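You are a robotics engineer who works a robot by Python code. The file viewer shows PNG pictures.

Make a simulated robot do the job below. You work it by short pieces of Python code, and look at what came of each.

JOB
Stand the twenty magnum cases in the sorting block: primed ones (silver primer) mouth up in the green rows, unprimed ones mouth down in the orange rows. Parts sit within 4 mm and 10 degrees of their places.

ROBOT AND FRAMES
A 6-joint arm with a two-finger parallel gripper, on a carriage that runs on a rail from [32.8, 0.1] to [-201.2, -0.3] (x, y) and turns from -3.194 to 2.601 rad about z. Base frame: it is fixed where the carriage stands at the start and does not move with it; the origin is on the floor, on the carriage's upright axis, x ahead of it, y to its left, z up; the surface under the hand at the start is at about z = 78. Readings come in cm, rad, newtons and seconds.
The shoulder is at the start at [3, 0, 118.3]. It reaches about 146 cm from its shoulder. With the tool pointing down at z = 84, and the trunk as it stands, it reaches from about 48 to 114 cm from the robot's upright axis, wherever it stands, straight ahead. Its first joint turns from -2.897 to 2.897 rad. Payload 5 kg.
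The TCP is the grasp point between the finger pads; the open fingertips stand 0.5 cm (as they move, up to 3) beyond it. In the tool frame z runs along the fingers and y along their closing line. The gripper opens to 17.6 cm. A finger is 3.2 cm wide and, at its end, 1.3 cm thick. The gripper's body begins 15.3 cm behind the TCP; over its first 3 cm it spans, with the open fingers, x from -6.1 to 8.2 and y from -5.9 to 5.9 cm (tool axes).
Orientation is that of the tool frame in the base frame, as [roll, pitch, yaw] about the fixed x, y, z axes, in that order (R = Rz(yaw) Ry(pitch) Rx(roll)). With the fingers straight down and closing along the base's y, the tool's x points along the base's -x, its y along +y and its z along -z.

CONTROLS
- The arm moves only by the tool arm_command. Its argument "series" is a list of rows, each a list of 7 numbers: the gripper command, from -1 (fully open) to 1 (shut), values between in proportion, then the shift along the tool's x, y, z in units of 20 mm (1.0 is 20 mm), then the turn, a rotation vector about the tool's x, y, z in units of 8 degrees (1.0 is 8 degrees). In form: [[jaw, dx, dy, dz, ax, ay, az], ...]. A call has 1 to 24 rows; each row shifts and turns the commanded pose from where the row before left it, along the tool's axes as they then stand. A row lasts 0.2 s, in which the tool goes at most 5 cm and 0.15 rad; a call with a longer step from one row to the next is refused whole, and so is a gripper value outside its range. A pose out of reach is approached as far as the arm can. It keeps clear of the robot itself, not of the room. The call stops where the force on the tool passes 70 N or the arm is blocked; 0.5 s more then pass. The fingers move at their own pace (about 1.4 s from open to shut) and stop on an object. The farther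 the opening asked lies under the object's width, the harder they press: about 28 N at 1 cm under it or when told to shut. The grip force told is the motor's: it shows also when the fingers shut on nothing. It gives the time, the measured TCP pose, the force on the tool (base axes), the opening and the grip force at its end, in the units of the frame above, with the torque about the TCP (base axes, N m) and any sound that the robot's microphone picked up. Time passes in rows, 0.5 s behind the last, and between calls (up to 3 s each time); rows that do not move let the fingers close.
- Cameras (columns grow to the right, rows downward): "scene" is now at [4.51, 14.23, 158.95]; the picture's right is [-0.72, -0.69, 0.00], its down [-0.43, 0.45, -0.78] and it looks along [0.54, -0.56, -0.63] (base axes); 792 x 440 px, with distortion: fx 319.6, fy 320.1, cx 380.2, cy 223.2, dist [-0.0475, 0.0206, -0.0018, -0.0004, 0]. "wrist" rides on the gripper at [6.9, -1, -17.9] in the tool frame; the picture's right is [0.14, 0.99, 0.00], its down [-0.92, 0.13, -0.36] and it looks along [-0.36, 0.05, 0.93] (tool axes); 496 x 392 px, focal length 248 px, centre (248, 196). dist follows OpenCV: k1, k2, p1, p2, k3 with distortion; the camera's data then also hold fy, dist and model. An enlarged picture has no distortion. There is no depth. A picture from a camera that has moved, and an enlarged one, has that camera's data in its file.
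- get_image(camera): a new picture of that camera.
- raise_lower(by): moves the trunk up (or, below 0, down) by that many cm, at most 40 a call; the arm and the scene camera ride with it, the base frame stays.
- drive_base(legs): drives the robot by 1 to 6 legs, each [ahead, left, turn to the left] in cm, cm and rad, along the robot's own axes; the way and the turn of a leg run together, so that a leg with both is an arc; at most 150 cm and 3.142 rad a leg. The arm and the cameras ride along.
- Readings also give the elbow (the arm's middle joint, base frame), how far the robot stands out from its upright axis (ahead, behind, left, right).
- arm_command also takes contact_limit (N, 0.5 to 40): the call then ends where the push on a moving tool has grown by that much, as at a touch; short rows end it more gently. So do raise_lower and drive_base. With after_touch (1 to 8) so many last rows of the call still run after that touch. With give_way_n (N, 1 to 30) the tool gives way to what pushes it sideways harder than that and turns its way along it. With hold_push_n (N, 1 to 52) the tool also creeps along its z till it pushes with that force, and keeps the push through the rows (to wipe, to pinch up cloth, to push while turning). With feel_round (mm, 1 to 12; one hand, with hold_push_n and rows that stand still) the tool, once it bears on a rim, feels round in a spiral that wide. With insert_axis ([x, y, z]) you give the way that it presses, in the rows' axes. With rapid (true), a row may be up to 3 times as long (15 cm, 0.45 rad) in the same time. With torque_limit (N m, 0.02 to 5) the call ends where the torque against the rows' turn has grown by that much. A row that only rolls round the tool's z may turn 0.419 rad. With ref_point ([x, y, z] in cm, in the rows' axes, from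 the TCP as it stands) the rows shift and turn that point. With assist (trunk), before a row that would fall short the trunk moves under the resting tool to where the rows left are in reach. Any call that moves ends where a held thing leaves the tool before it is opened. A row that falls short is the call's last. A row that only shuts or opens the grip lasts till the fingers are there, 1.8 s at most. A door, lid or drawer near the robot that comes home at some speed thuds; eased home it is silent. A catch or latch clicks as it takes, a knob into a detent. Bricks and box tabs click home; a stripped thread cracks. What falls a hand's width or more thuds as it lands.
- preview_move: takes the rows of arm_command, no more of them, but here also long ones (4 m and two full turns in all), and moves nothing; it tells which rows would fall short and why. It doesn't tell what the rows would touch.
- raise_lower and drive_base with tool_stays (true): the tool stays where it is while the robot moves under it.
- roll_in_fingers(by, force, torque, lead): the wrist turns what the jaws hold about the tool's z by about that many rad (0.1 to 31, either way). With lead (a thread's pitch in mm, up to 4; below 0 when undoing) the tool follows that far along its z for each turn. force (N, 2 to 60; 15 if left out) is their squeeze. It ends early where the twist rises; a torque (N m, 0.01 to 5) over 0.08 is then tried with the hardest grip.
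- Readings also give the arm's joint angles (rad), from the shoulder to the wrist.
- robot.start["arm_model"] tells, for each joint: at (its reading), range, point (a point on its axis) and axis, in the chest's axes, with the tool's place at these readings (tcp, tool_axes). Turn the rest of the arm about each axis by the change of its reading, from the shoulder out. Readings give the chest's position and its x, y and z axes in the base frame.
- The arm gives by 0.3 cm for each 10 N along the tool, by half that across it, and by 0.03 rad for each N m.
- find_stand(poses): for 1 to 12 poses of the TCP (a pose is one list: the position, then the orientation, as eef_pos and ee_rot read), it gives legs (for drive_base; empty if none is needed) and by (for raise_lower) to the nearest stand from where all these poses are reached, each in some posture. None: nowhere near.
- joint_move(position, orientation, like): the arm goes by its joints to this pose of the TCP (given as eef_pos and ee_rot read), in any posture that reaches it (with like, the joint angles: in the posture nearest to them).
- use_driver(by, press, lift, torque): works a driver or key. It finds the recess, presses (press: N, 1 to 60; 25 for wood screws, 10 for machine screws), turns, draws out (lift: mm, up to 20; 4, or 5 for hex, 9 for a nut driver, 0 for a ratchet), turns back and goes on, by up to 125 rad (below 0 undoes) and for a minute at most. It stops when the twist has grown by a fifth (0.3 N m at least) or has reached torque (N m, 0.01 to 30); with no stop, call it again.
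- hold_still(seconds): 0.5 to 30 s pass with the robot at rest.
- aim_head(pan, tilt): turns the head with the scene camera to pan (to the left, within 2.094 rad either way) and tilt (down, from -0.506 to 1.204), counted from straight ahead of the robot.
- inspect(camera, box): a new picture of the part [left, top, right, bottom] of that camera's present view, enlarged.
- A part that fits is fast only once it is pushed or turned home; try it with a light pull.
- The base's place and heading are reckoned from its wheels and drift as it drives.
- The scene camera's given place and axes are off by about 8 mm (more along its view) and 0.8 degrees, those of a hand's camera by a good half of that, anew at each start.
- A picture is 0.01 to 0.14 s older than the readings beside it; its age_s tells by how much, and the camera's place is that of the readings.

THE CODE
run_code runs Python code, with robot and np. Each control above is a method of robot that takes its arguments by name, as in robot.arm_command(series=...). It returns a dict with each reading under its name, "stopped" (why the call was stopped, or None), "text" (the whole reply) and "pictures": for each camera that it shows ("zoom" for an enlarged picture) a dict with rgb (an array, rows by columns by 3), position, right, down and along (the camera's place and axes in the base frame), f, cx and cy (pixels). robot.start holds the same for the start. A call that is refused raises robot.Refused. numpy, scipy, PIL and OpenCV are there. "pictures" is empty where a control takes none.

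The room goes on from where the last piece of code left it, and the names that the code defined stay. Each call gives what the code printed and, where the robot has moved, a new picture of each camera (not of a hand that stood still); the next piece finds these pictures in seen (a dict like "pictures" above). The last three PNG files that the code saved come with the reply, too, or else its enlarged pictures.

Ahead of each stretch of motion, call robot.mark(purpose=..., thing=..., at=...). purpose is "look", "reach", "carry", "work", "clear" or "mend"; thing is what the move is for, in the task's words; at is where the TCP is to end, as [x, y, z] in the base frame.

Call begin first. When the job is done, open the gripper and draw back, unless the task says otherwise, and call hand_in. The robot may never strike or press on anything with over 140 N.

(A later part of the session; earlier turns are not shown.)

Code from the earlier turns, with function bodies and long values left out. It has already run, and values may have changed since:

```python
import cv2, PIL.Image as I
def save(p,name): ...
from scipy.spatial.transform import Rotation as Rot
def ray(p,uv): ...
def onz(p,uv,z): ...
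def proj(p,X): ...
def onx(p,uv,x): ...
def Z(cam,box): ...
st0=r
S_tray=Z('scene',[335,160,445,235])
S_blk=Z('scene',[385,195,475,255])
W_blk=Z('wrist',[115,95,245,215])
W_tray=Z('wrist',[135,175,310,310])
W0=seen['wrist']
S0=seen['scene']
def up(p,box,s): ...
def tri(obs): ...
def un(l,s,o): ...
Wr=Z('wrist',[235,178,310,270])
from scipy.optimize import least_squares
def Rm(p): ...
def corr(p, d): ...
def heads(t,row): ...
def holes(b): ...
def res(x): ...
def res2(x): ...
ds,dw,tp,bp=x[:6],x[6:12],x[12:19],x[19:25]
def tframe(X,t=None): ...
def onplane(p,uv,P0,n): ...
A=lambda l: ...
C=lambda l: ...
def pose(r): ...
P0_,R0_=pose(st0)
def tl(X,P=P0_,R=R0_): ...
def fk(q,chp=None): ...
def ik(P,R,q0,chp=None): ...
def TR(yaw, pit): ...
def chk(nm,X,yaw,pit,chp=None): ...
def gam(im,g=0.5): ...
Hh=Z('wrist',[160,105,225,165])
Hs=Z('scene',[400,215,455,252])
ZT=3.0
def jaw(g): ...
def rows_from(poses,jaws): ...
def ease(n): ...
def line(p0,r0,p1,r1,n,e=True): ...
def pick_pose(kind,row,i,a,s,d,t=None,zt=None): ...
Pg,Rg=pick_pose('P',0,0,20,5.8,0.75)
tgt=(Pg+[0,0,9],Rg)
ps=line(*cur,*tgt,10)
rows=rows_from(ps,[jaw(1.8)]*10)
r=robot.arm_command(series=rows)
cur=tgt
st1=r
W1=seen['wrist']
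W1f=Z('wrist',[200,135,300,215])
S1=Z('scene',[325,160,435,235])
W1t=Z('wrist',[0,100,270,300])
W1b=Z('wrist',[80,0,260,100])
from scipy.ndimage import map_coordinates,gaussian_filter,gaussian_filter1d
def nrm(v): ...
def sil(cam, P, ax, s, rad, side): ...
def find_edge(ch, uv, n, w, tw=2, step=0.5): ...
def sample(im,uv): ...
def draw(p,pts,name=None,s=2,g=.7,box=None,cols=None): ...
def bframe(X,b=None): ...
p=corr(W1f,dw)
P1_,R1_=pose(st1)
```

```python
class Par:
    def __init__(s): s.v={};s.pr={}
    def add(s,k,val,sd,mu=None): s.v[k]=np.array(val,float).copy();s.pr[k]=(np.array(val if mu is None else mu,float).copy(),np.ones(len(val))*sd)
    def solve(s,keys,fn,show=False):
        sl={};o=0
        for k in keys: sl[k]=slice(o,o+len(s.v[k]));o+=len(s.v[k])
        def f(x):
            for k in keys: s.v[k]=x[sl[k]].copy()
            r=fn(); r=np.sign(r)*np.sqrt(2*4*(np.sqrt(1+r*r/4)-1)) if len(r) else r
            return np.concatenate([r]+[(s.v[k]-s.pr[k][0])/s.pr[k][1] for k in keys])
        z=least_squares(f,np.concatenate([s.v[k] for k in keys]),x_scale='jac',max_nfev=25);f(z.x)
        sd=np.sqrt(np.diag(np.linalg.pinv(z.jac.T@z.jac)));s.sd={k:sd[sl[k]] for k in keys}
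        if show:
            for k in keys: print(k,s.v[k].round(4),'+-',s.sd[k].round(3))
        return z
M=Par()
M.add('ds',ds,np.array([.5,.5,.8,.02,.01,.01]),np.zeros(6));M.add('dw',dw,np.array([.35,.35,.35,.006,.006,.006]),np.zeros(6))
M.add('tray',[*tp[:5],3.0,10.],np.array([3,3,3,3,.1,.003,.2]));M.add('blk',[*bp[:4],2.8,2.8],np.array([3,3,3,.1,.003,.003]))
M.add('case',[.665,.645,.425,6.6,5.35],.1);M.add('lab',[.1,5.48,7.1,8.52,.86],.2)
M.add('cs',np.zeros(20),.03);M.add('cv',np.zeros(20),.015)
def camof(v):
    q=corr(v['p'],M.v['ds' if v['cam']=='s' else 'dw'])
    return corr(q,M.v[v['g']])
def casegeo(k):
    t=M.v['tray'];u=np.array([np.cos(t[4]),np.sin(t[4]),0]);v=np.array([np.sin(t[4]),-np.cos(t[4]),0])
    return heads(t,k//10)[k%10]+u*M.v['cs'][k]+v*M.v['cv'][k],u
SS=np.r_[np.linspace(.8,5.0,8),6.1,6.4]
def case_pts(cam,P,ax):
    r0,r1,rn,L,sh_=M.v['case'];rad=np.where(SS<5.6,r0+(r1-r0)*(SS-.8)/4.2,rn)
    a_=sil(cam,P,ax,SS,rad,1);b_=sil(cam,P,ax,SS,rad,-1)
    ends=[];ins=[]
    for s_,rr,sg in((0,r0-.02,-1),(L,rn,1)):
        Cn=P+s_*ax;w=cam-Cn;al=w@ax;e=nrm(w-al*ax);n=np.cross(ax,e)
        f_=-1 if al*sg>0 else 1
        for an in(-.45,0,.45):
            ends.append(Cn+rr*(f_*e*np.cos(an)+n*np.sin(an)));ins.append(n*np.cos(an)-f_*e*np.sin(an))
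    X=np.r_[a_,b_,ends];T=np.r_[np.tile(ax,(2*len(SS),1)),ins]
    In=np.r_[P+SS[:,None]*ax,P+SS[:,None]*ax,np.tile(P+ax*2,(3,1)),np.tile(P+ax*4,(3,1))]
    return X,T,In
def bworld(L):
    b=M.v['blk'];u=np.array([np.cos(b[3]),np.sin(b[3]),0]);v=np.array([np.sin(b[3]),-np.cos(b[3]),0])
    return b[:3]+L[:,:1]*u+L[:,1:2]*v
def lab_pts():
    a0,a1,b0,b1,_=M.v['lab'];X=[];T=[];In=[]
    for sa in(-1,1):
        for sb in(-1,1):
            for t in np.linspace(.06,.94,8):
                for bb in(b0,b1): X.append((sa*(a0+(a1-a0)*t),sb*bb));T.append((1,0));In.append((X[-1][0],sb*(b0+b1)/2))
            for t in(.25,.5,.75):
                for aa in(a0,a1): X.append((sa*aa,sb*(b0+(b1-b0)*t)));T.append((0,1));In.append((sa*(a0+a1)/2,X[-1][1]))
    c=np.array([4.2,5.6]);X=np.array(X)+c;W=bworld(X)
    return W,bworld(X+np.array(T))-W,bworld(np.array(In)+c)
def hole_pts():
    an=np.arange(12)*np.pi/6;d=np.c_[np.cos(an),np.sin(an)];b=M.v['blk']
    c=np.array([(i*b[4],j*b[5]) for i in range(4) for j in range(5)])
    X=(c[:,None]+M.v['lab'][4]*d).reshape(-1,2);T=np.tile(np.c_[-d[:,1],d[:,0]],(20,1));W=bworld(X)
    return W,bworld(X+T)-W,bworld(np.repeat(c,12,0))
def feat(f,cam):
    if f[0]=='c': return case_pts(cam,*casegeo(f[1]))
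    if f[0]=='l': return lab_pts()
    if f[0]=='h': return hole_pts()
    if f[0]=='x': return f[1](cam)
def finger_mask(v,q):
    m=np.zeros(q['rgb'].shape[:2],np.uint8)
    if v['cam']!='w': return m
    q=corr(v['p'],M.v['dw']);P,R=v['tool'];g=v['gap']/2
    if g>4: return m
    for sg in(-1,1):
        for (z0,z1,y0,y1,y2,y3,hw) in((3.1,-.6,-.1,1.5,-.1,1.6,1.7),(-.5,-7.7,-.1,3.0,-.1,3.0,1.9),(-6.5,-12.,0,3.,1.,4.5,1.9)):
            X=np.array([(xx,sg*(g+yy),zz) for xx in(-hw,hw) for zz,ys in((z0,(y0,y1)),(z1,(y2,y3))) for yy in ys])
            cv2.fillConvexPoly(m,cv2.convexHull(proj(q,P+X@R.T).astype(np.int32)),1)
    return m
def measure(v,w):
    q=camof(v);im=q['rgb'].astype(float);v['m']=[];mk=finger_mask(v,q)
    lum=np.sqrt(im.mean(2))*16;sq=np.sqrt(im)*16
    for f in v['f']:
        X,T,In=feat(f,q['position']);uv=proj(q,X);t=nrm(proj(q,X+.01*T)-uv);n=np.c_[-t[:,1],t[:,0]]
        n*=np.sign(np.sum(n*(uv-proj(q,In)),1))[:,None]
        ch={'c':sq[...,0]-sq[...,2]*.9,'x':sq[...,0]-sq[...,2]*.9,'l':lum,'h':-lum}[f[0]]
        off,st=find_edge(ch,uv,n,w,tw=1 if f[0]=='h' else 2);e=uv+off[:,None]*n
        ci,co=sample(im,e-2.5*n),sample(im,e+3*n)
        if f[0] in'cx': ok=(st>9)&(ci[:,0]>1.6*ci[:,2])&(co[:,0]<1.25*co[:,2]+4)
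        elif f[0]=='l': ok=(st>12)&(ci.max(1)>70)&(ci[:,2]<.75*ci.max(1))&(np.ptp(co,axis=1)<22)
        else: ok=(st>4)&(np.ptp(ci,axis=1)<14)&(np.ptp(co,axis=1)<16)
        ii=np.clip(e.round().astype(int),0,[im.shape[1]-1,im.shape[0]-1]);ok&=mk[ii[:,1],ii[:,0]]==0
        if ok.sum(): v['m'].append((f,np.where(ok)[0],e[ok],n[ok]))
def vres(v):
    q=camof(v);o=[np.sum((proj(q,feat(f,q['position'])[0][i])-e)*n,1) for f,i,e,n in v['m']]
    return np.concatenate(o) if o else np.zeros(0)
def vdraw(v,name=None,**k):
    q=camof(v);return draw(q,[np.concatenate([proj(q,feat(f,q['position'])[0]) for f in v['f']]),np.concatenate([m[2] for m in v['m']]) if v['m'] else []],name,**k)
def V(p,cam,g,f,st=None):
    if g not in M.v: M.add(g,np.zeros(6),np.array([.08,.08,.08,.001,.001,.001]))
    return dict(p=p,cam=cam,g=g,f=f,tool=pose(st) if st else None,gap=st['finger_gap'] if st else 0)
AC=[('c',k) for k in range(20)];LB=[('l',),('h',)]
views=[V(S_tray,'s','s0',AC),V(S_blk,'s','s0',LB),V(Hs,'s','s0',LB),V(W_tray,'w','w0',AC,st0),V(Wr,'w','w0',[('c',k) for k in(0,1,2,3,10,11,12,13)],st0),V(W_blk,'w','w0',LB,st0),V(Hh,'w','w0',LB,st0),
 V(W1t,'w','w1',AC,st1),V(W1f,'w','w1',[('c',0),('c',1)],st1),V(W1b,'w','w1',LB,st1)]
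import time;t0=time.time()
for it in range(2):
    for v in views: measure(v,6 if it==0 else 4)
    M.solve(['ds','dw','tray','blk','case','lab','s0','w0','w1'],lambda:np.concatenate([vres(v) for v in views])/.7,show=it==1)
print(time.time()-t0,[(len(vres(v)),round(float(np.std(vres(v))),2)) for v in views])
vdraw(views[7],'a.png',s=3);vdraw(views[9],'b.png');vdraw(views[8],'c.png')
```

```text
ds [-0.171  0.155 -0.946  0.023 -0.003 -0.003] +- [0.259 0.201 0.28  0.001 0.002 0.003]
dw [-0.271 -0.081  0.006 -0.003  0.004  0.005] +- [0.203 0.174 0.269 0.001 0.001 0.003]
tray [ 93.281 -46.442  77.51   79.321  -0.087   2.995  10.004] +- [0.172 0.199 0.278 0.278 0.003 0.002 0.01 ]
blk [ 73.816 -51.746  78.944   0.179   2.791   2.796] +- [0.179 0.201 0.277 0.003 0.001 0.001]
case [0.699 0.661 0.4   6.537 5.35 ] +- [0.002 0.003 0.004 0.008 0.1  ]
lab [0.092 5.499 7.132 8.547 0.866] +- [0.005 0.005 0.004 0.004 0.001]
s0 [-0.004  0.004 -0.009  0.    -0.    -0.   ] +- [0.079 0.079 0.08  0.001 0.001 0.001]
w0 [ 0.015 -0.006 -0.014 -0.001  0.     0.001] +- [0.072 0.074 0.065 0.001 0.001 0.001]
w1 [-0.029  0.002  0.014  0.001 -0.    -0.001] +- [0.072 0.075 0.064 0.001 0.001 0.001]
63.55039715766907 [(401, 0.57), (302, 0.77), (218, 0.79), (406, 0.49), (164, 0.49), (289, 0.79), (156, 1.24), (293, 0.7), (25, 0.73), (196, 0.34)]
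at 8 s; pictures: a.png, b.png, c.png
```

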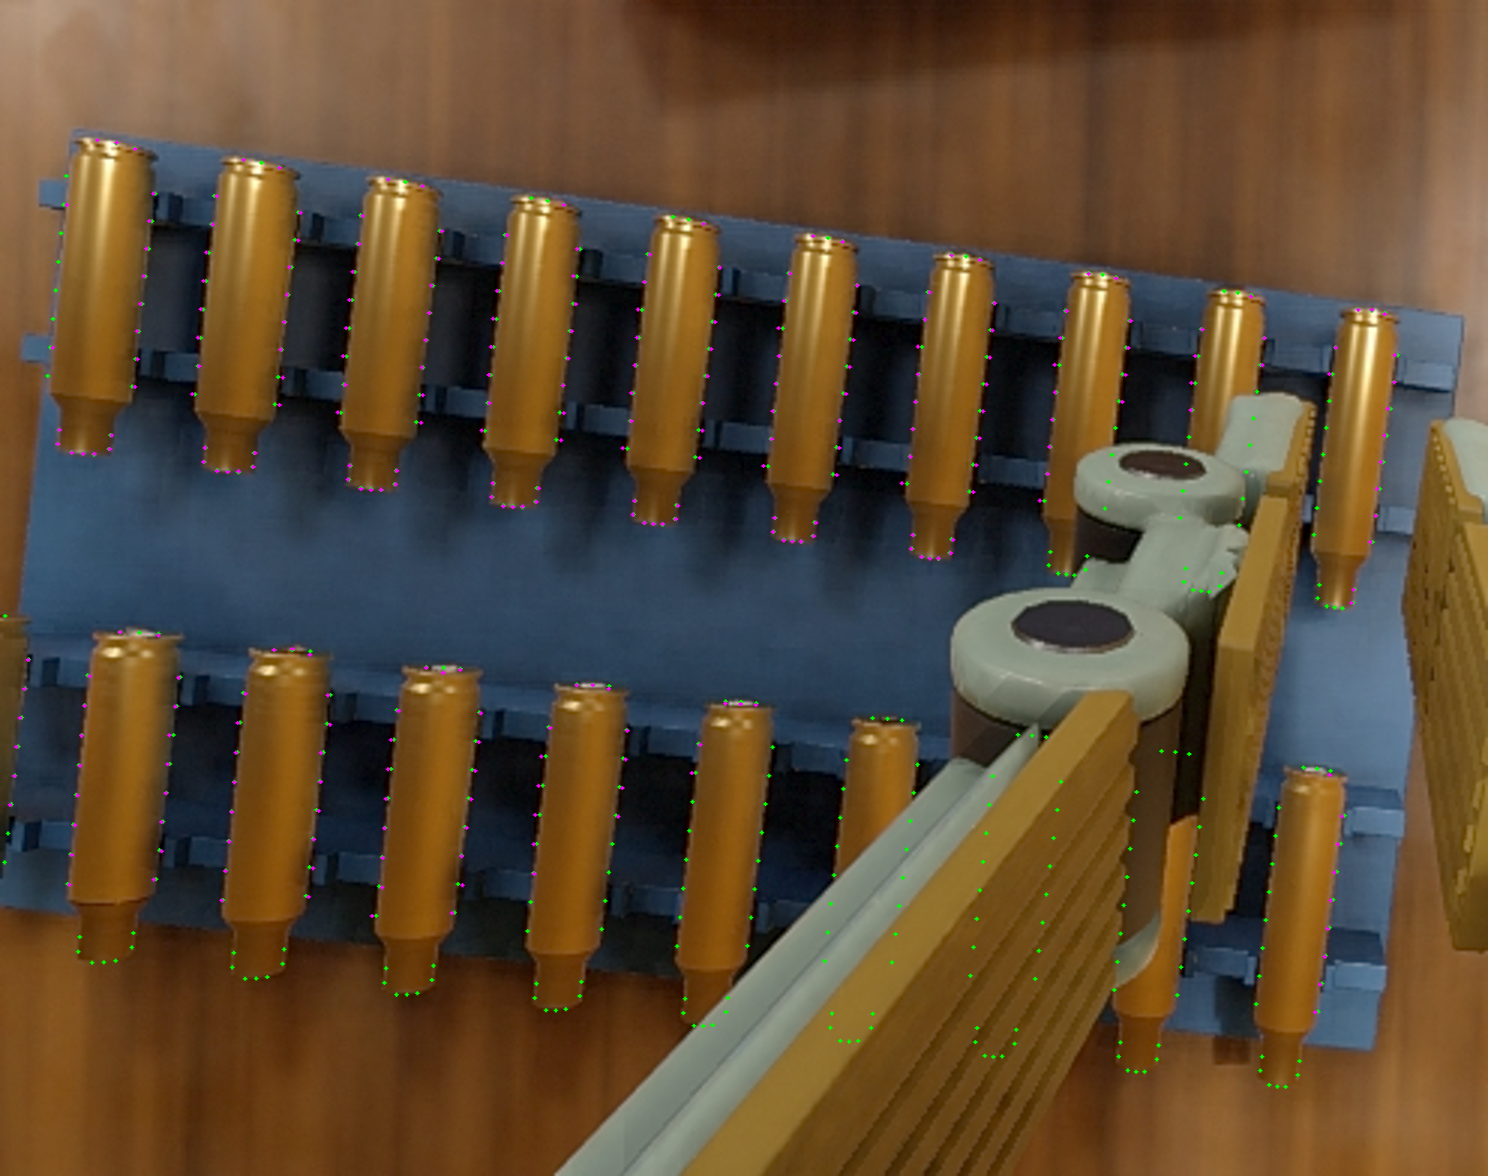

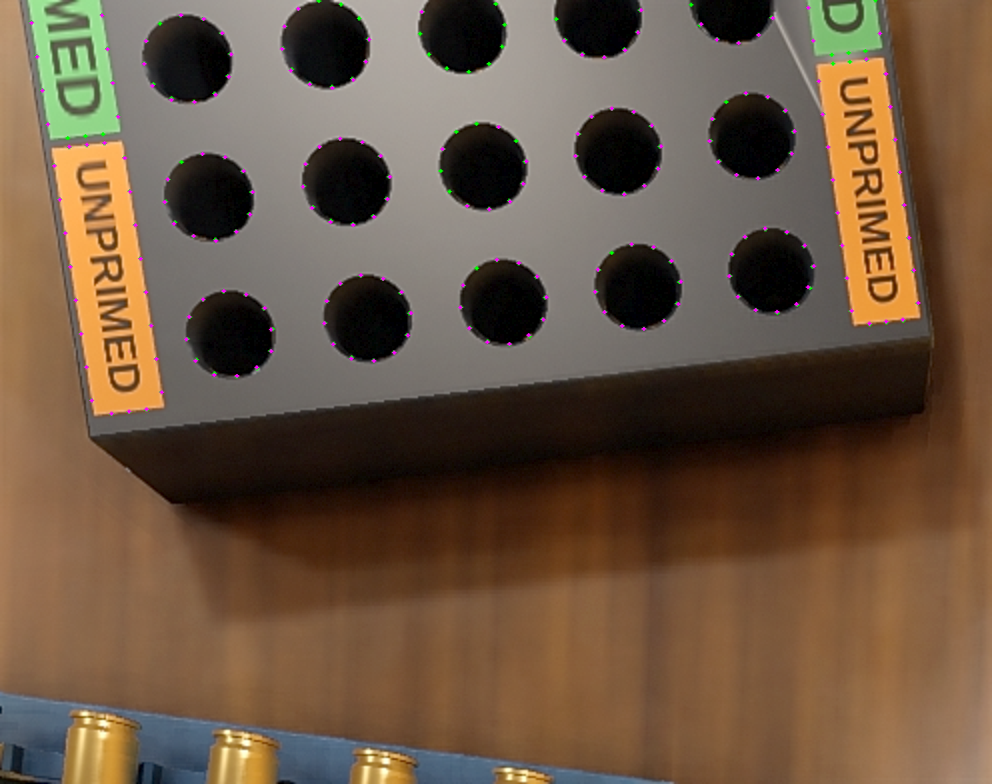

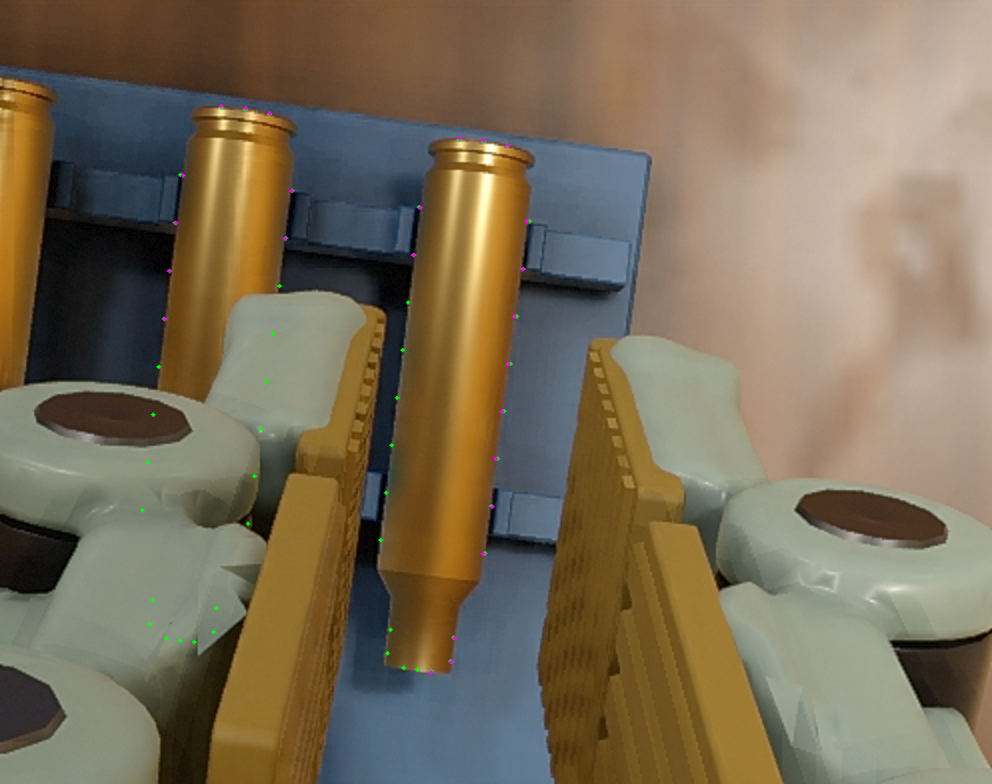

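```python
W1g=Z('wrist',[205,160,335,280]); S1g=Z('scene',[335,160,400,205])
save(gam(up(W1g,(0,0,496,392),3),.7),'a.png'); save(gam(up(S1g,(150,0,600,441),3),.7),'b.png')
```

```text
at 8 s; pictures: a.png, b.png
```

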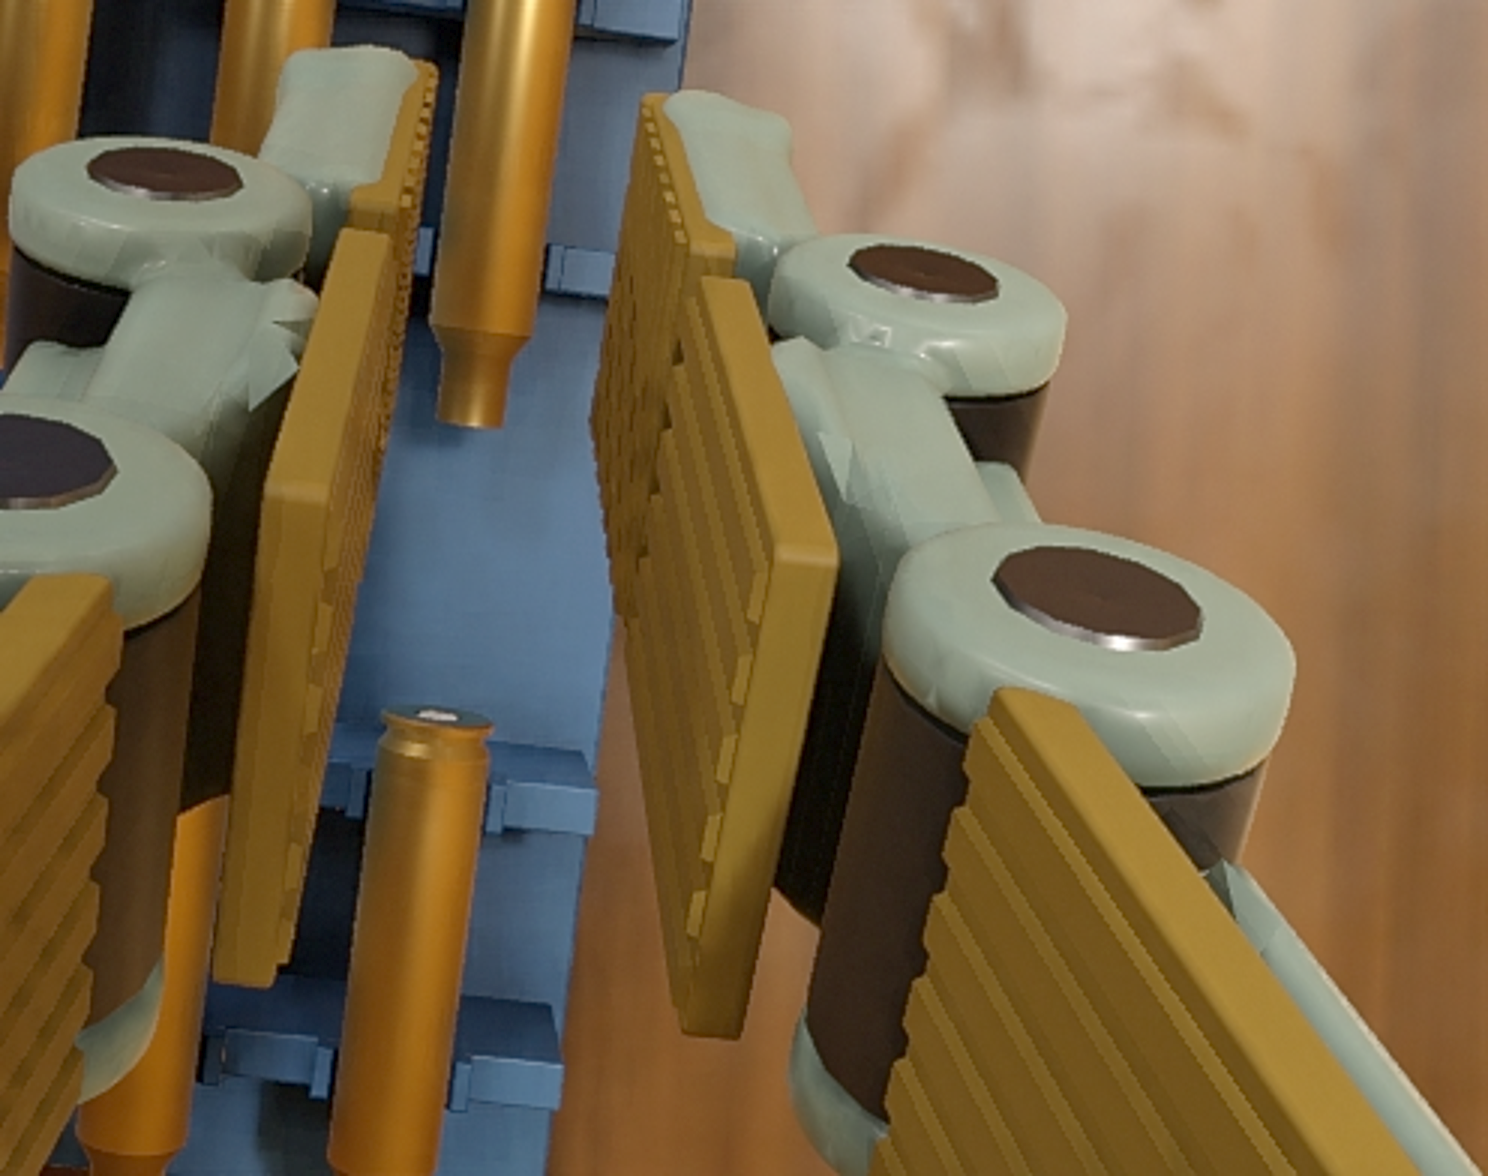

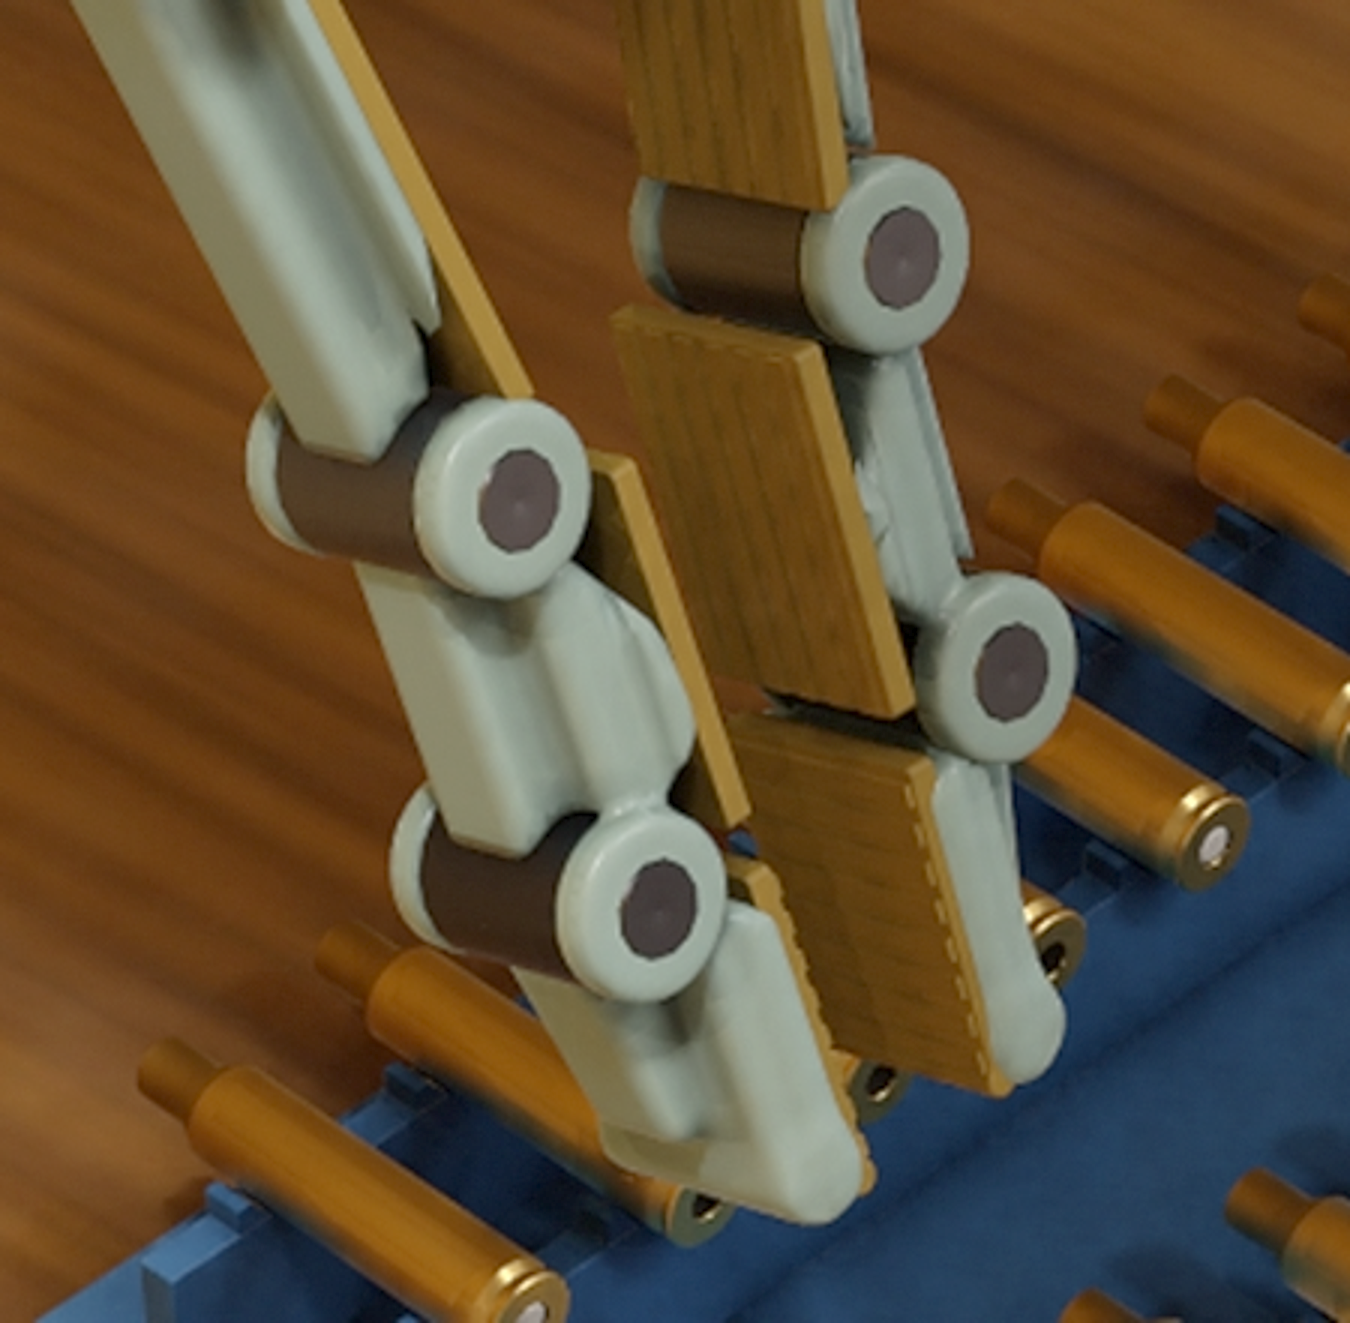

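```python
def ortho(R): U,_,Vt=np.linalg.svd(R);return U@Vt
ms=[]
for st,p in((robot.start,robot.start['pictures']['wrist']),(st0,W0),(st1,W1)):
    P,R=pose(st);ms.append((R.T@(p['position']-P),R.T@ortho(Rm(p))));print(ms[-1][0],Rot.from_matrix(ms[-1][1]).as_rotvec())
MT=np.mean([m[0] for m in ms],0);MR=ortho(np.mean([m[1] for m in ms],0))
print(W1['position'],W1g['position'],W1t['position'],S0['position'],S1['position'],S1['along'],S0['along'])
```

```text
[  6.687  -0.953 -18.024] [-0.304 -0.267  1.414]
[  6.619  -0.841 -17.97 ] [-0.304 -0.266  1.414]
[  6.923  -0.987 -18.102] [-0.304 -0.267  1.415]
[ 98.23 -47.5  108.09] [ 98.23 -47.5  108.09] [ 98.23 -47.5  108.09] [ 47.21  10.82 157.41] [ 47.2   10.83 157.41] [ 0.412 -0.516 -0.751] [ 0.412 -0.516 -0.751]
at 8 s; pictures: none, as the robot has not moved
```

```python
MT=np.array([6.9,-1,-17.9])
def ptool(p): R=ortho(Rm(p))@MR.T;return p['position']-R@MT,R
def true_tool(v):
    q=camof(v);d=M.v['dw'];Rg_=Rm(q)@Rot.from_rotvec(d[3:]).as_matrix().T;pg=q['position']-Rg_@d[:3]
    R=Rg_@MR.T;return pg-R@MT,R
for v in views:
    if v['cam']=='w': v['tool']=ptool(v['p'])
print(ptool(W1)[0],tgt[0],ptool(W0)[0])
M.add('fing',[1.7,2.7,-1.6,2.8,-6.6,1.6,1.3,-6.,1.6,1.1,3.0],1.0)
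M.pr['fing'][1][[5,8]]=.05
def fpts():
    xc,y1,z1,y2,z2,xp,yp,zp,xt,yt,zt=M.v['fing']
    return dict(cdp=(xc,y1,z1),cdm=(xc,-y1,z1),cpp=(xc,y2,z2),cpm=(xc,-y2,z2),npp=(xp,yp,zp),fpp=(-xp,yp,zp),npm=(xp,-yp,zp),fpm=(-xp,-yp,zp),tp=(xt,yt,zt),tm=(xt,-yt,zt),tpf=(-xt,yt-.1,zt))
vS1=V(S1,'s','s1',[('c',k) for k in range(10)]);vS1g=V(S1g,'s','s1',[]);vW1g=V(W1g,'w','w1',[],st1)
views.append(vS1)
U3=lambda q,o=(0,0):un([q],3,o)[0]
FO=[(vW1g,k,U3(q),s_) for k,q,s_ in(('cdp',(925,270),.7),('cdm',(166,171),.7),('cpp',(1099,593),.7),('npp',(807,551),1.5),('fpp',(712,1036),1.5),('npm',(295,494),1.5),('fpm',(244,984),1.5),('tp',(654,94),1.5),('tm',(425,61),1.5),('tpf',(590,420),3))]+[(views[7],'cpm',U3((1073,624)),.7)]
FO+=[(vS1g,k,U3(q,(150,0)),s_) for k,q,s_ in(('cdp',(660,910),.7),('cdm',(1013,672),.7),('cpp',(519,500),.7),('cpm',(903,257),.7),('npm',(809,347),1.5),('fpm',(623,313),1.5),('npp',(624,462),1.5),('tm',(1000,1097),1.5),('tp',(868,1192),2))]
def fres():
    P,R=true_tool(vW1g);fp=fpts()
    return np.concatenate([(proj(camof(v),P+R@np.array(fp[k]))[0]-q)/s_ for v,k,q,s_ in FO])
measure(vS1,4)
for g in('s0','s1','w0','w1'): M.pr[g][1][:3]=.05
z=M.solve(['ds','dw','tray','blk','case','lab','s0','s1','w0','w1','fing'],lambda:np.r_[np.concatenate([vres(v) for v in views])/1.5,fres()],show=True)
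print(fres().reshape(-1,2).T.round(1))
print(true_tool(vW1g)[0])
```

```text
[ 98.641 -46.562  88.907] [ 98.577 -46.599  88.906] [ 83.258 -43.066 105.507]
ds [-0.256  0.179 -1.375  0.023 -0.004 -0.005] +- [0.169 0.173 0.167 0.001 0.002 0.002]
dw [ 0.087  0.021 -0.328 -0.002  0.004  0.002] +- [0.02  0.069 0.173 0.001 0.001 0.002]
tray [ 93.375 -46.097  77.814  79.626  -0.084   2.998  10.012] +- [0.063 0.046 0.18  0.182 0.002 0.002 0.02 ]
blk [ 73.909 -51.466  79.251   0.182   2.795   2.799] +- [0.062 0.056 0.179 0.002 0.002 0.002]
case [0.702 0.658 0.398 6.54  5.35 ] +- [0.005 0.006 0.007 0.014 0.1  ]
lab [0.093 5.504 7.137 8.553 0.866] +- [0.011 0.01  0.007 0.008 0.002]
s0 [-0.003 -0.012 -0.005 -0.    -0.     0.   ] +- [0.047 0.047 0.048 0.001 0.001 0.001]
s1 [ 0.     0.013 -0.     0.     0.    -0.   ] +- [0.047 0.047 0.048 0.001 0.001 0.001]
w0 [ 0.003 -0.029 -0.037 -0.     0.     0.001] +- [0.043 0.044 0.041 0.001 0.001 0.001]
w1 [-0.032  0.032  0.026 -0.    -0.    -0.001] +- [0.042 0.046 0.041 0.001 0.001 0.001]
fing [ 1.725  2.697 -1.963  2.829 -6.953  1.565  1.363 -6.571  1.565  1.022  2.563] +- [0.024 0.011 0.18  0.012 0.18  0.015 0.013 0.181 0.029 0.024 0.184]
[[ 0.  -0.1  0.2  0.1 -0.3  0.5 -0.7  0.3 -0.   0.2  0.2 -0.   0.1  0.5  0.4 -0.7 -1.  -0.5  0.2  0.6]
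 [-0.  -0.3  0.2  0.7  0.2 -0.7 -0.1 -0.5 -0.1 -0.6  0.7 -0.5  0.3  0.2  0.2  0.5 -0.7  1.  -0.  -0.7]]
[ 98.679 -46.593  88.88 ]
at 8 s; pictures: none, as the robot has not moved
```

```python
S1r=Z('scene',[358,205,394,233]);W1r=Z('wrist',[228,142,272,186])
save(gam(up(S1r,(150,0,650,441),2),.6),'a.png'); save(gam(up(W1r,(0,0,496,392),2),.6),'b.png')
```

```text
at 8 s; pictures: a.png, b.png
```

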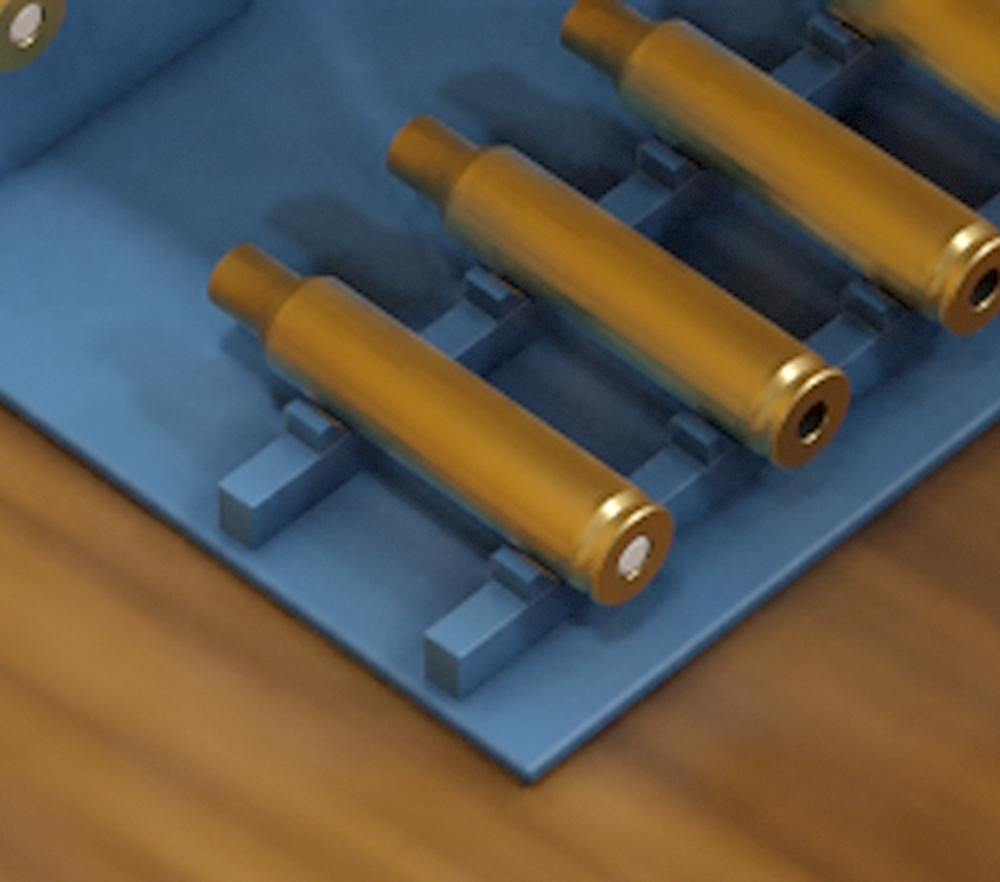

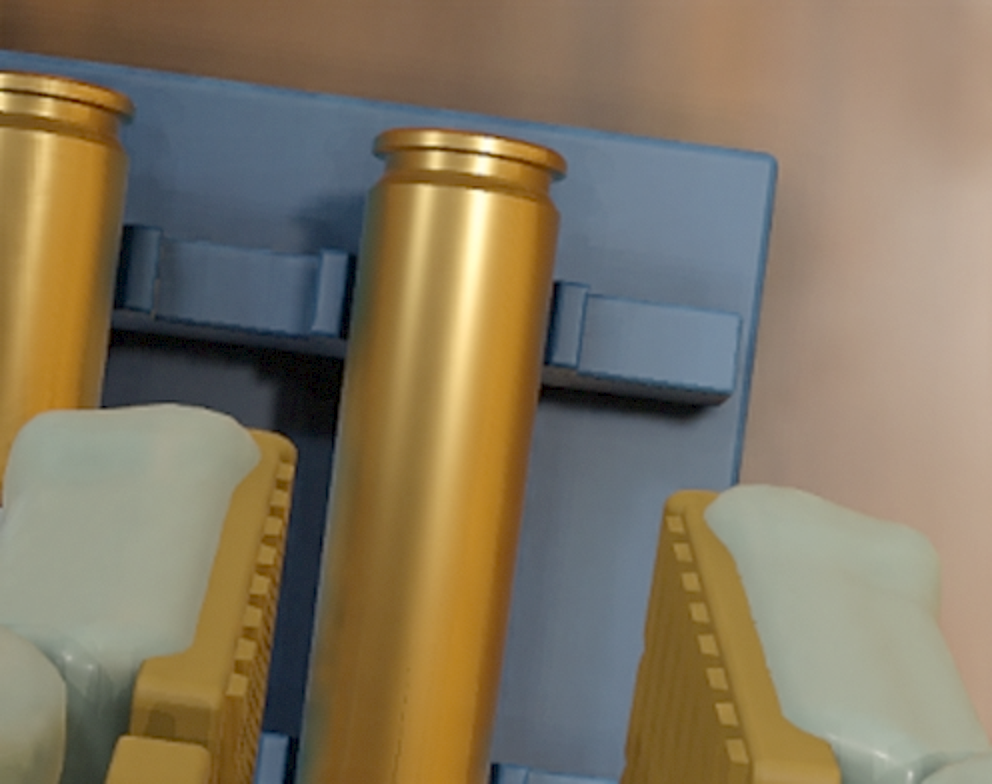

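```python
qs=camof(V(S1r,'s','s1',[]));qw=camof(V(W1r,'w','w1',[]));tp=M.v['tray'].copy();bp=M.v['blk'].copy()
for nm,s_,w_ in(('rail top near',(459,656),(741,314)),('rail top far',(425,633),(729,392)),('nub near',(527,577),(589,286)),('nub far',(493,555),(577,366)),('plate',(530,775),(775,157))):
    X,e=tri([(qs,un([s_],2,(150,0))[0]),(qw,C([w_])[0])]);print(nm,tframe(X)-[0,0,tp[2]],e)
v=np.array([np.sin(tp[4]),-np.cos(tp[4]),0]);F=heads(tp,0)
print(tframe(onplane(qs,un([(459,656),(459,697),(252,508),(219,487)],2,(150,0)),F[0]-2.02*v,v))-[0,0,tp[2]])
print(tframe(onplane(qs,un([(527,577),(319,428),(286,406)],2,(150,0)),F[0]-.92*v,v))-[0,0,tp[2]])
print(tframe(onz(qw,C([(556,282),(322,250),(349,254)]),tp[2]-.5)))
```

```text
rail top near [[ 0.78  -2.068 -0.735]] [array([-0.7,  0. ]), array([-0.7, -0.8])]
rail top far [[ 1.336 -2.058 -0.773]] [array([-0.5,  0. ]), array([-0.6, -0.7])]
nub near [[ 0.785 -0.941 -0.282]] [array([-0.8,  0.1]), array([-0.8, -1. ])]
nub far [[ 1.342 -0.931 -0.335]] [array([-0.7,  0. ]), array([-0.8, -1. ])]
plate [[-0.513 -2.251 -1.639]] [array([-1.1,  0.1]), array([-1.1, -1.3])]
[[ 0.807 -2.02  -0.793]
 [ 0.819 -2.02  -1.509]
 [ 4.191 -2.02  -0.811]
 [ 4.742 -2.02  -0.86 ]]
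[[ 0.781 -0.92  -0.294]
 [ 4.169 -0.92  -0.276]
 [ 4.717 -0.92  -0.301]]
[[ 0.77  -0.734 77.314]
 [ 0.763  0.924 77.314]
 [ 0.765  0.733 77.314]]
at 8 s; pictures: none, as the robot has not moved
```

```python
ZT=2.62
def gP(k,a=20,s=5.9,dn=0.17): 
    tp=M.v['tray'];return pick_pose('P',k//10,k%10,a,s,dn+(s-4.75)*np.tan(np.radians(a)),tp)
def here(g,feats,box,w=8,show=None,extra=()):
    p=Z('wrist',box);v=V(p,'w',g,feats,last);v['tool']=ptool(p);M.pr[g][1][:]=[.15,.15,.15,.0015,.0015,.0015]
    for ww in(w,4):
        measure(v,ww);M.solve([g],lambda:vres(v)/1.5)
    rs=vres(v);print(g,'n',len(rs),'rms %.2f'%np.std(rs),M.v[g].round(4))
    if show: vdraw(v,show)
    return v
Pg,Rg=gP(0)
cur=true_tool(vW1g);tgt=(Pg+[0,0,1.9],Rg)
rows=rows_from(line(*cur,*tgt,5),[jaw(1.8)]*5)
last=r=robot.arm_command(series=rows);print(r['eef_pos'],r['ft_force'],r['finger_gap'],r['stopped'])
print(tgt[0],ptool(seen['wrist'])[0] if False else '')
v2=here('w2',[('c',k) for k in(0,1,2,3,4,10,11,12,13,14)],[90,100,330,290],show='a.png')
print(ptool(v2['p'])[0],true_tool(v2)[0],Rot.from_matrix(true_tool(v2)[1]@Rg.T).as_rotvec())
W2f=Z('wrist',[205,135,295,210]);save(gam(up(W2f,(0,0,496,392),2),.7),'b.png')
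S2=Z('scene',[345,185,405,232]);save(gam(S2['rgb'],.7),'c.png')
```

```text
[98.59, -46.53, 81.96] [1.1, -0.2, -0.3] 1.81 None
[ 98.649 -46.54   82.135] 
w2 n 108 rms 0.93 [-0.063 -0.07  -0.151  0.    -0.    -0.001]
[ 98.646 -46.609  82.077] [ 98.57  -46.691  82.223] [-0.001  0.005  0.006]
at 9 s; pictures: scene, wrist, a.png, b.png, c.png
```

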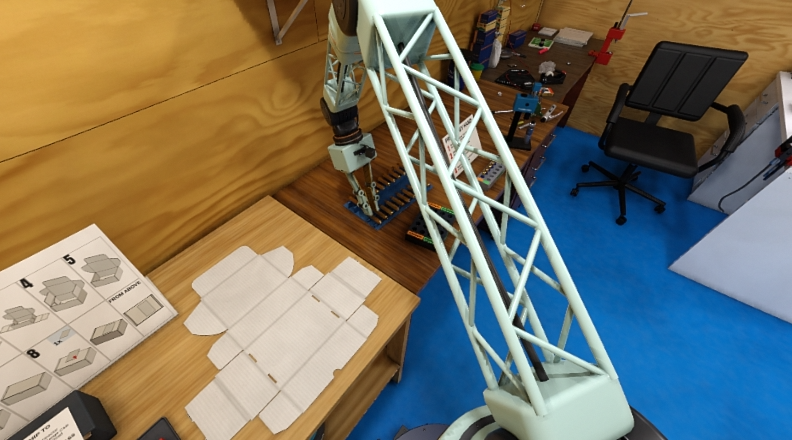

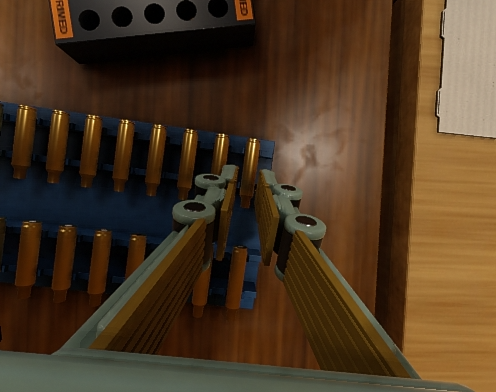

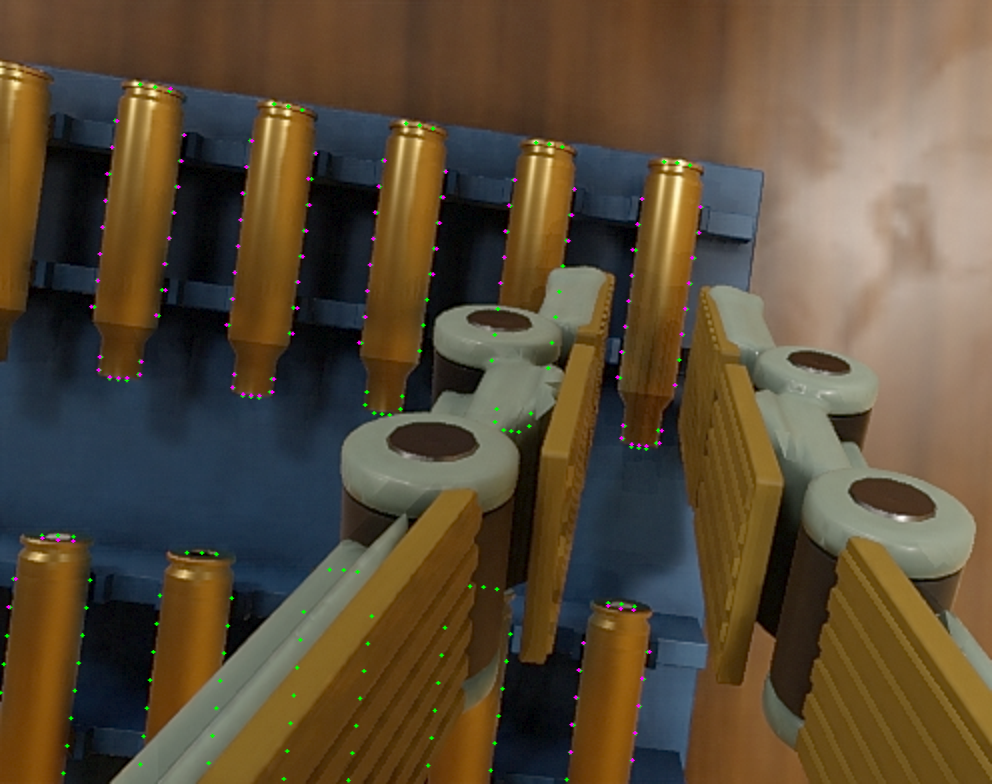

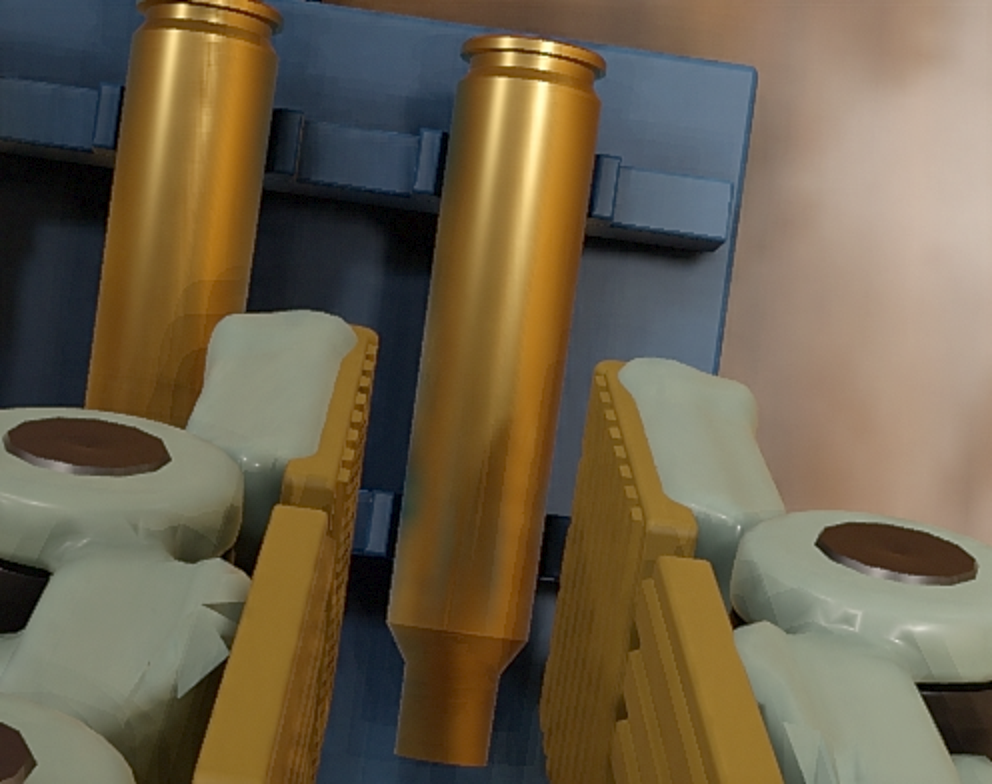

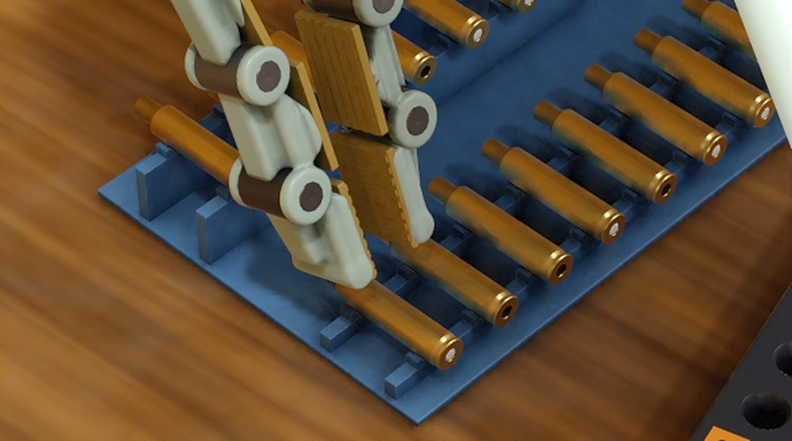

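```python
import inspect as _i
def measure(v,w):
    q=camof(v);im=q['rgb'].astype(float);v['m']=[];mk=finger_mask(v,q)
    lum=np.sqrt(im.mean(2))*16;sq=np.sqrt(im)*16;rb=sq[...,0]-sq[...,2]*.9
    for f in v['f']:
        X,T,In=feat(f,q['position']);uv=proj(q,X);t=nrm(proj(q,X+.01*T)-uv);n=np.c_[-t[:,1],t[:,0]]
        n*=np.sign(np.sum(n*(uv-proj(q,In)),1))[:,None]
        ch={'c':rb,'x':rb,'l':lum,'h':-lum}[f[0]]
        off,st=find_edge(ch,uv,n,w,tw=1 if f[0]=='h' else 2);e=uv+off[:,None]*n
        ci,co=sample(im,e-2.5*n),sample(im,e+3*n)
        if f[0] in'cx': ok=(st>7)&(ci[:,0]>1.25*ci[:,2])&(co[:,0]<1.25*co[:,2]+4)
        elif f[0]=='l': ok=(st>12)&(ci.max(1)>70)&(ci[:,2]<.75*ci.max(1))&(np.ptp(co,axis=1)<22)
        else: ok=(st>4)&(np.ptp(ci,axis=1)<14)&(np.ptp(co,axis=1)<16)
        ii=np.clip(e.round().astype(int),0,[im.shape[1]-1,im.shape[0]-1]);ok&=mk[ii[:,1],ii[:,0]]==0
        if ok.sum(): v['m'].append((f,np.where(ok)[0],e[ok],n[ok]))
v2=here('w2',[('c',k) for k in range(20)],[0,95,290,310],show='a.png');print(true_tool(v2)[0],M.sd['w2'])
v2=here('w2',[('c',k) for k in range(20)],[90,100,330,290]);print(true_tool(v2)[0],M.sd['w2'])
vS2=V(S2,'s','s2',[('c',k) for k in range(1,8)]);measure(vS2,4);M.solve(['s2'],lambda:vres(vS2)/1.5,show=True)
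P,R=true_tool(v2);fp=np.array(list(fpts().values()))
draw(camof(vS2),[proj(camof(vS2),P+fp@R.T)],'b.png',s=3,box=(150,0,520,400))
draw(camof(V(W2f,'w','w2',[])),[proj(camof(V(W2f,'w','w2',[])),P+fp@R.T)],'c.png')
```

```text
w2 n 226 rms 0.83 [-0.068 -0.066 -0.143  0.    -0.    -0.   ]
[ 98.575 -46.689  82.215] [0.03  0.038 0.031 0.001 0.001 0.001]
w2 n 116 rms 0.96 [-0.057 -0.068 -0.159  0.    -0.001 -0.001]
[ 98.572 -46.69   82.231] [0.034 0.039 0.035 0.001 0.001 0.001]
s2 [-0.012  0.008 -0.007  0.    -0.     0.   ] +- [0.064 0.064 0.071 0.001 0.001 0.001]
at 9 s; pictures: a.png, b.png, c.png
```

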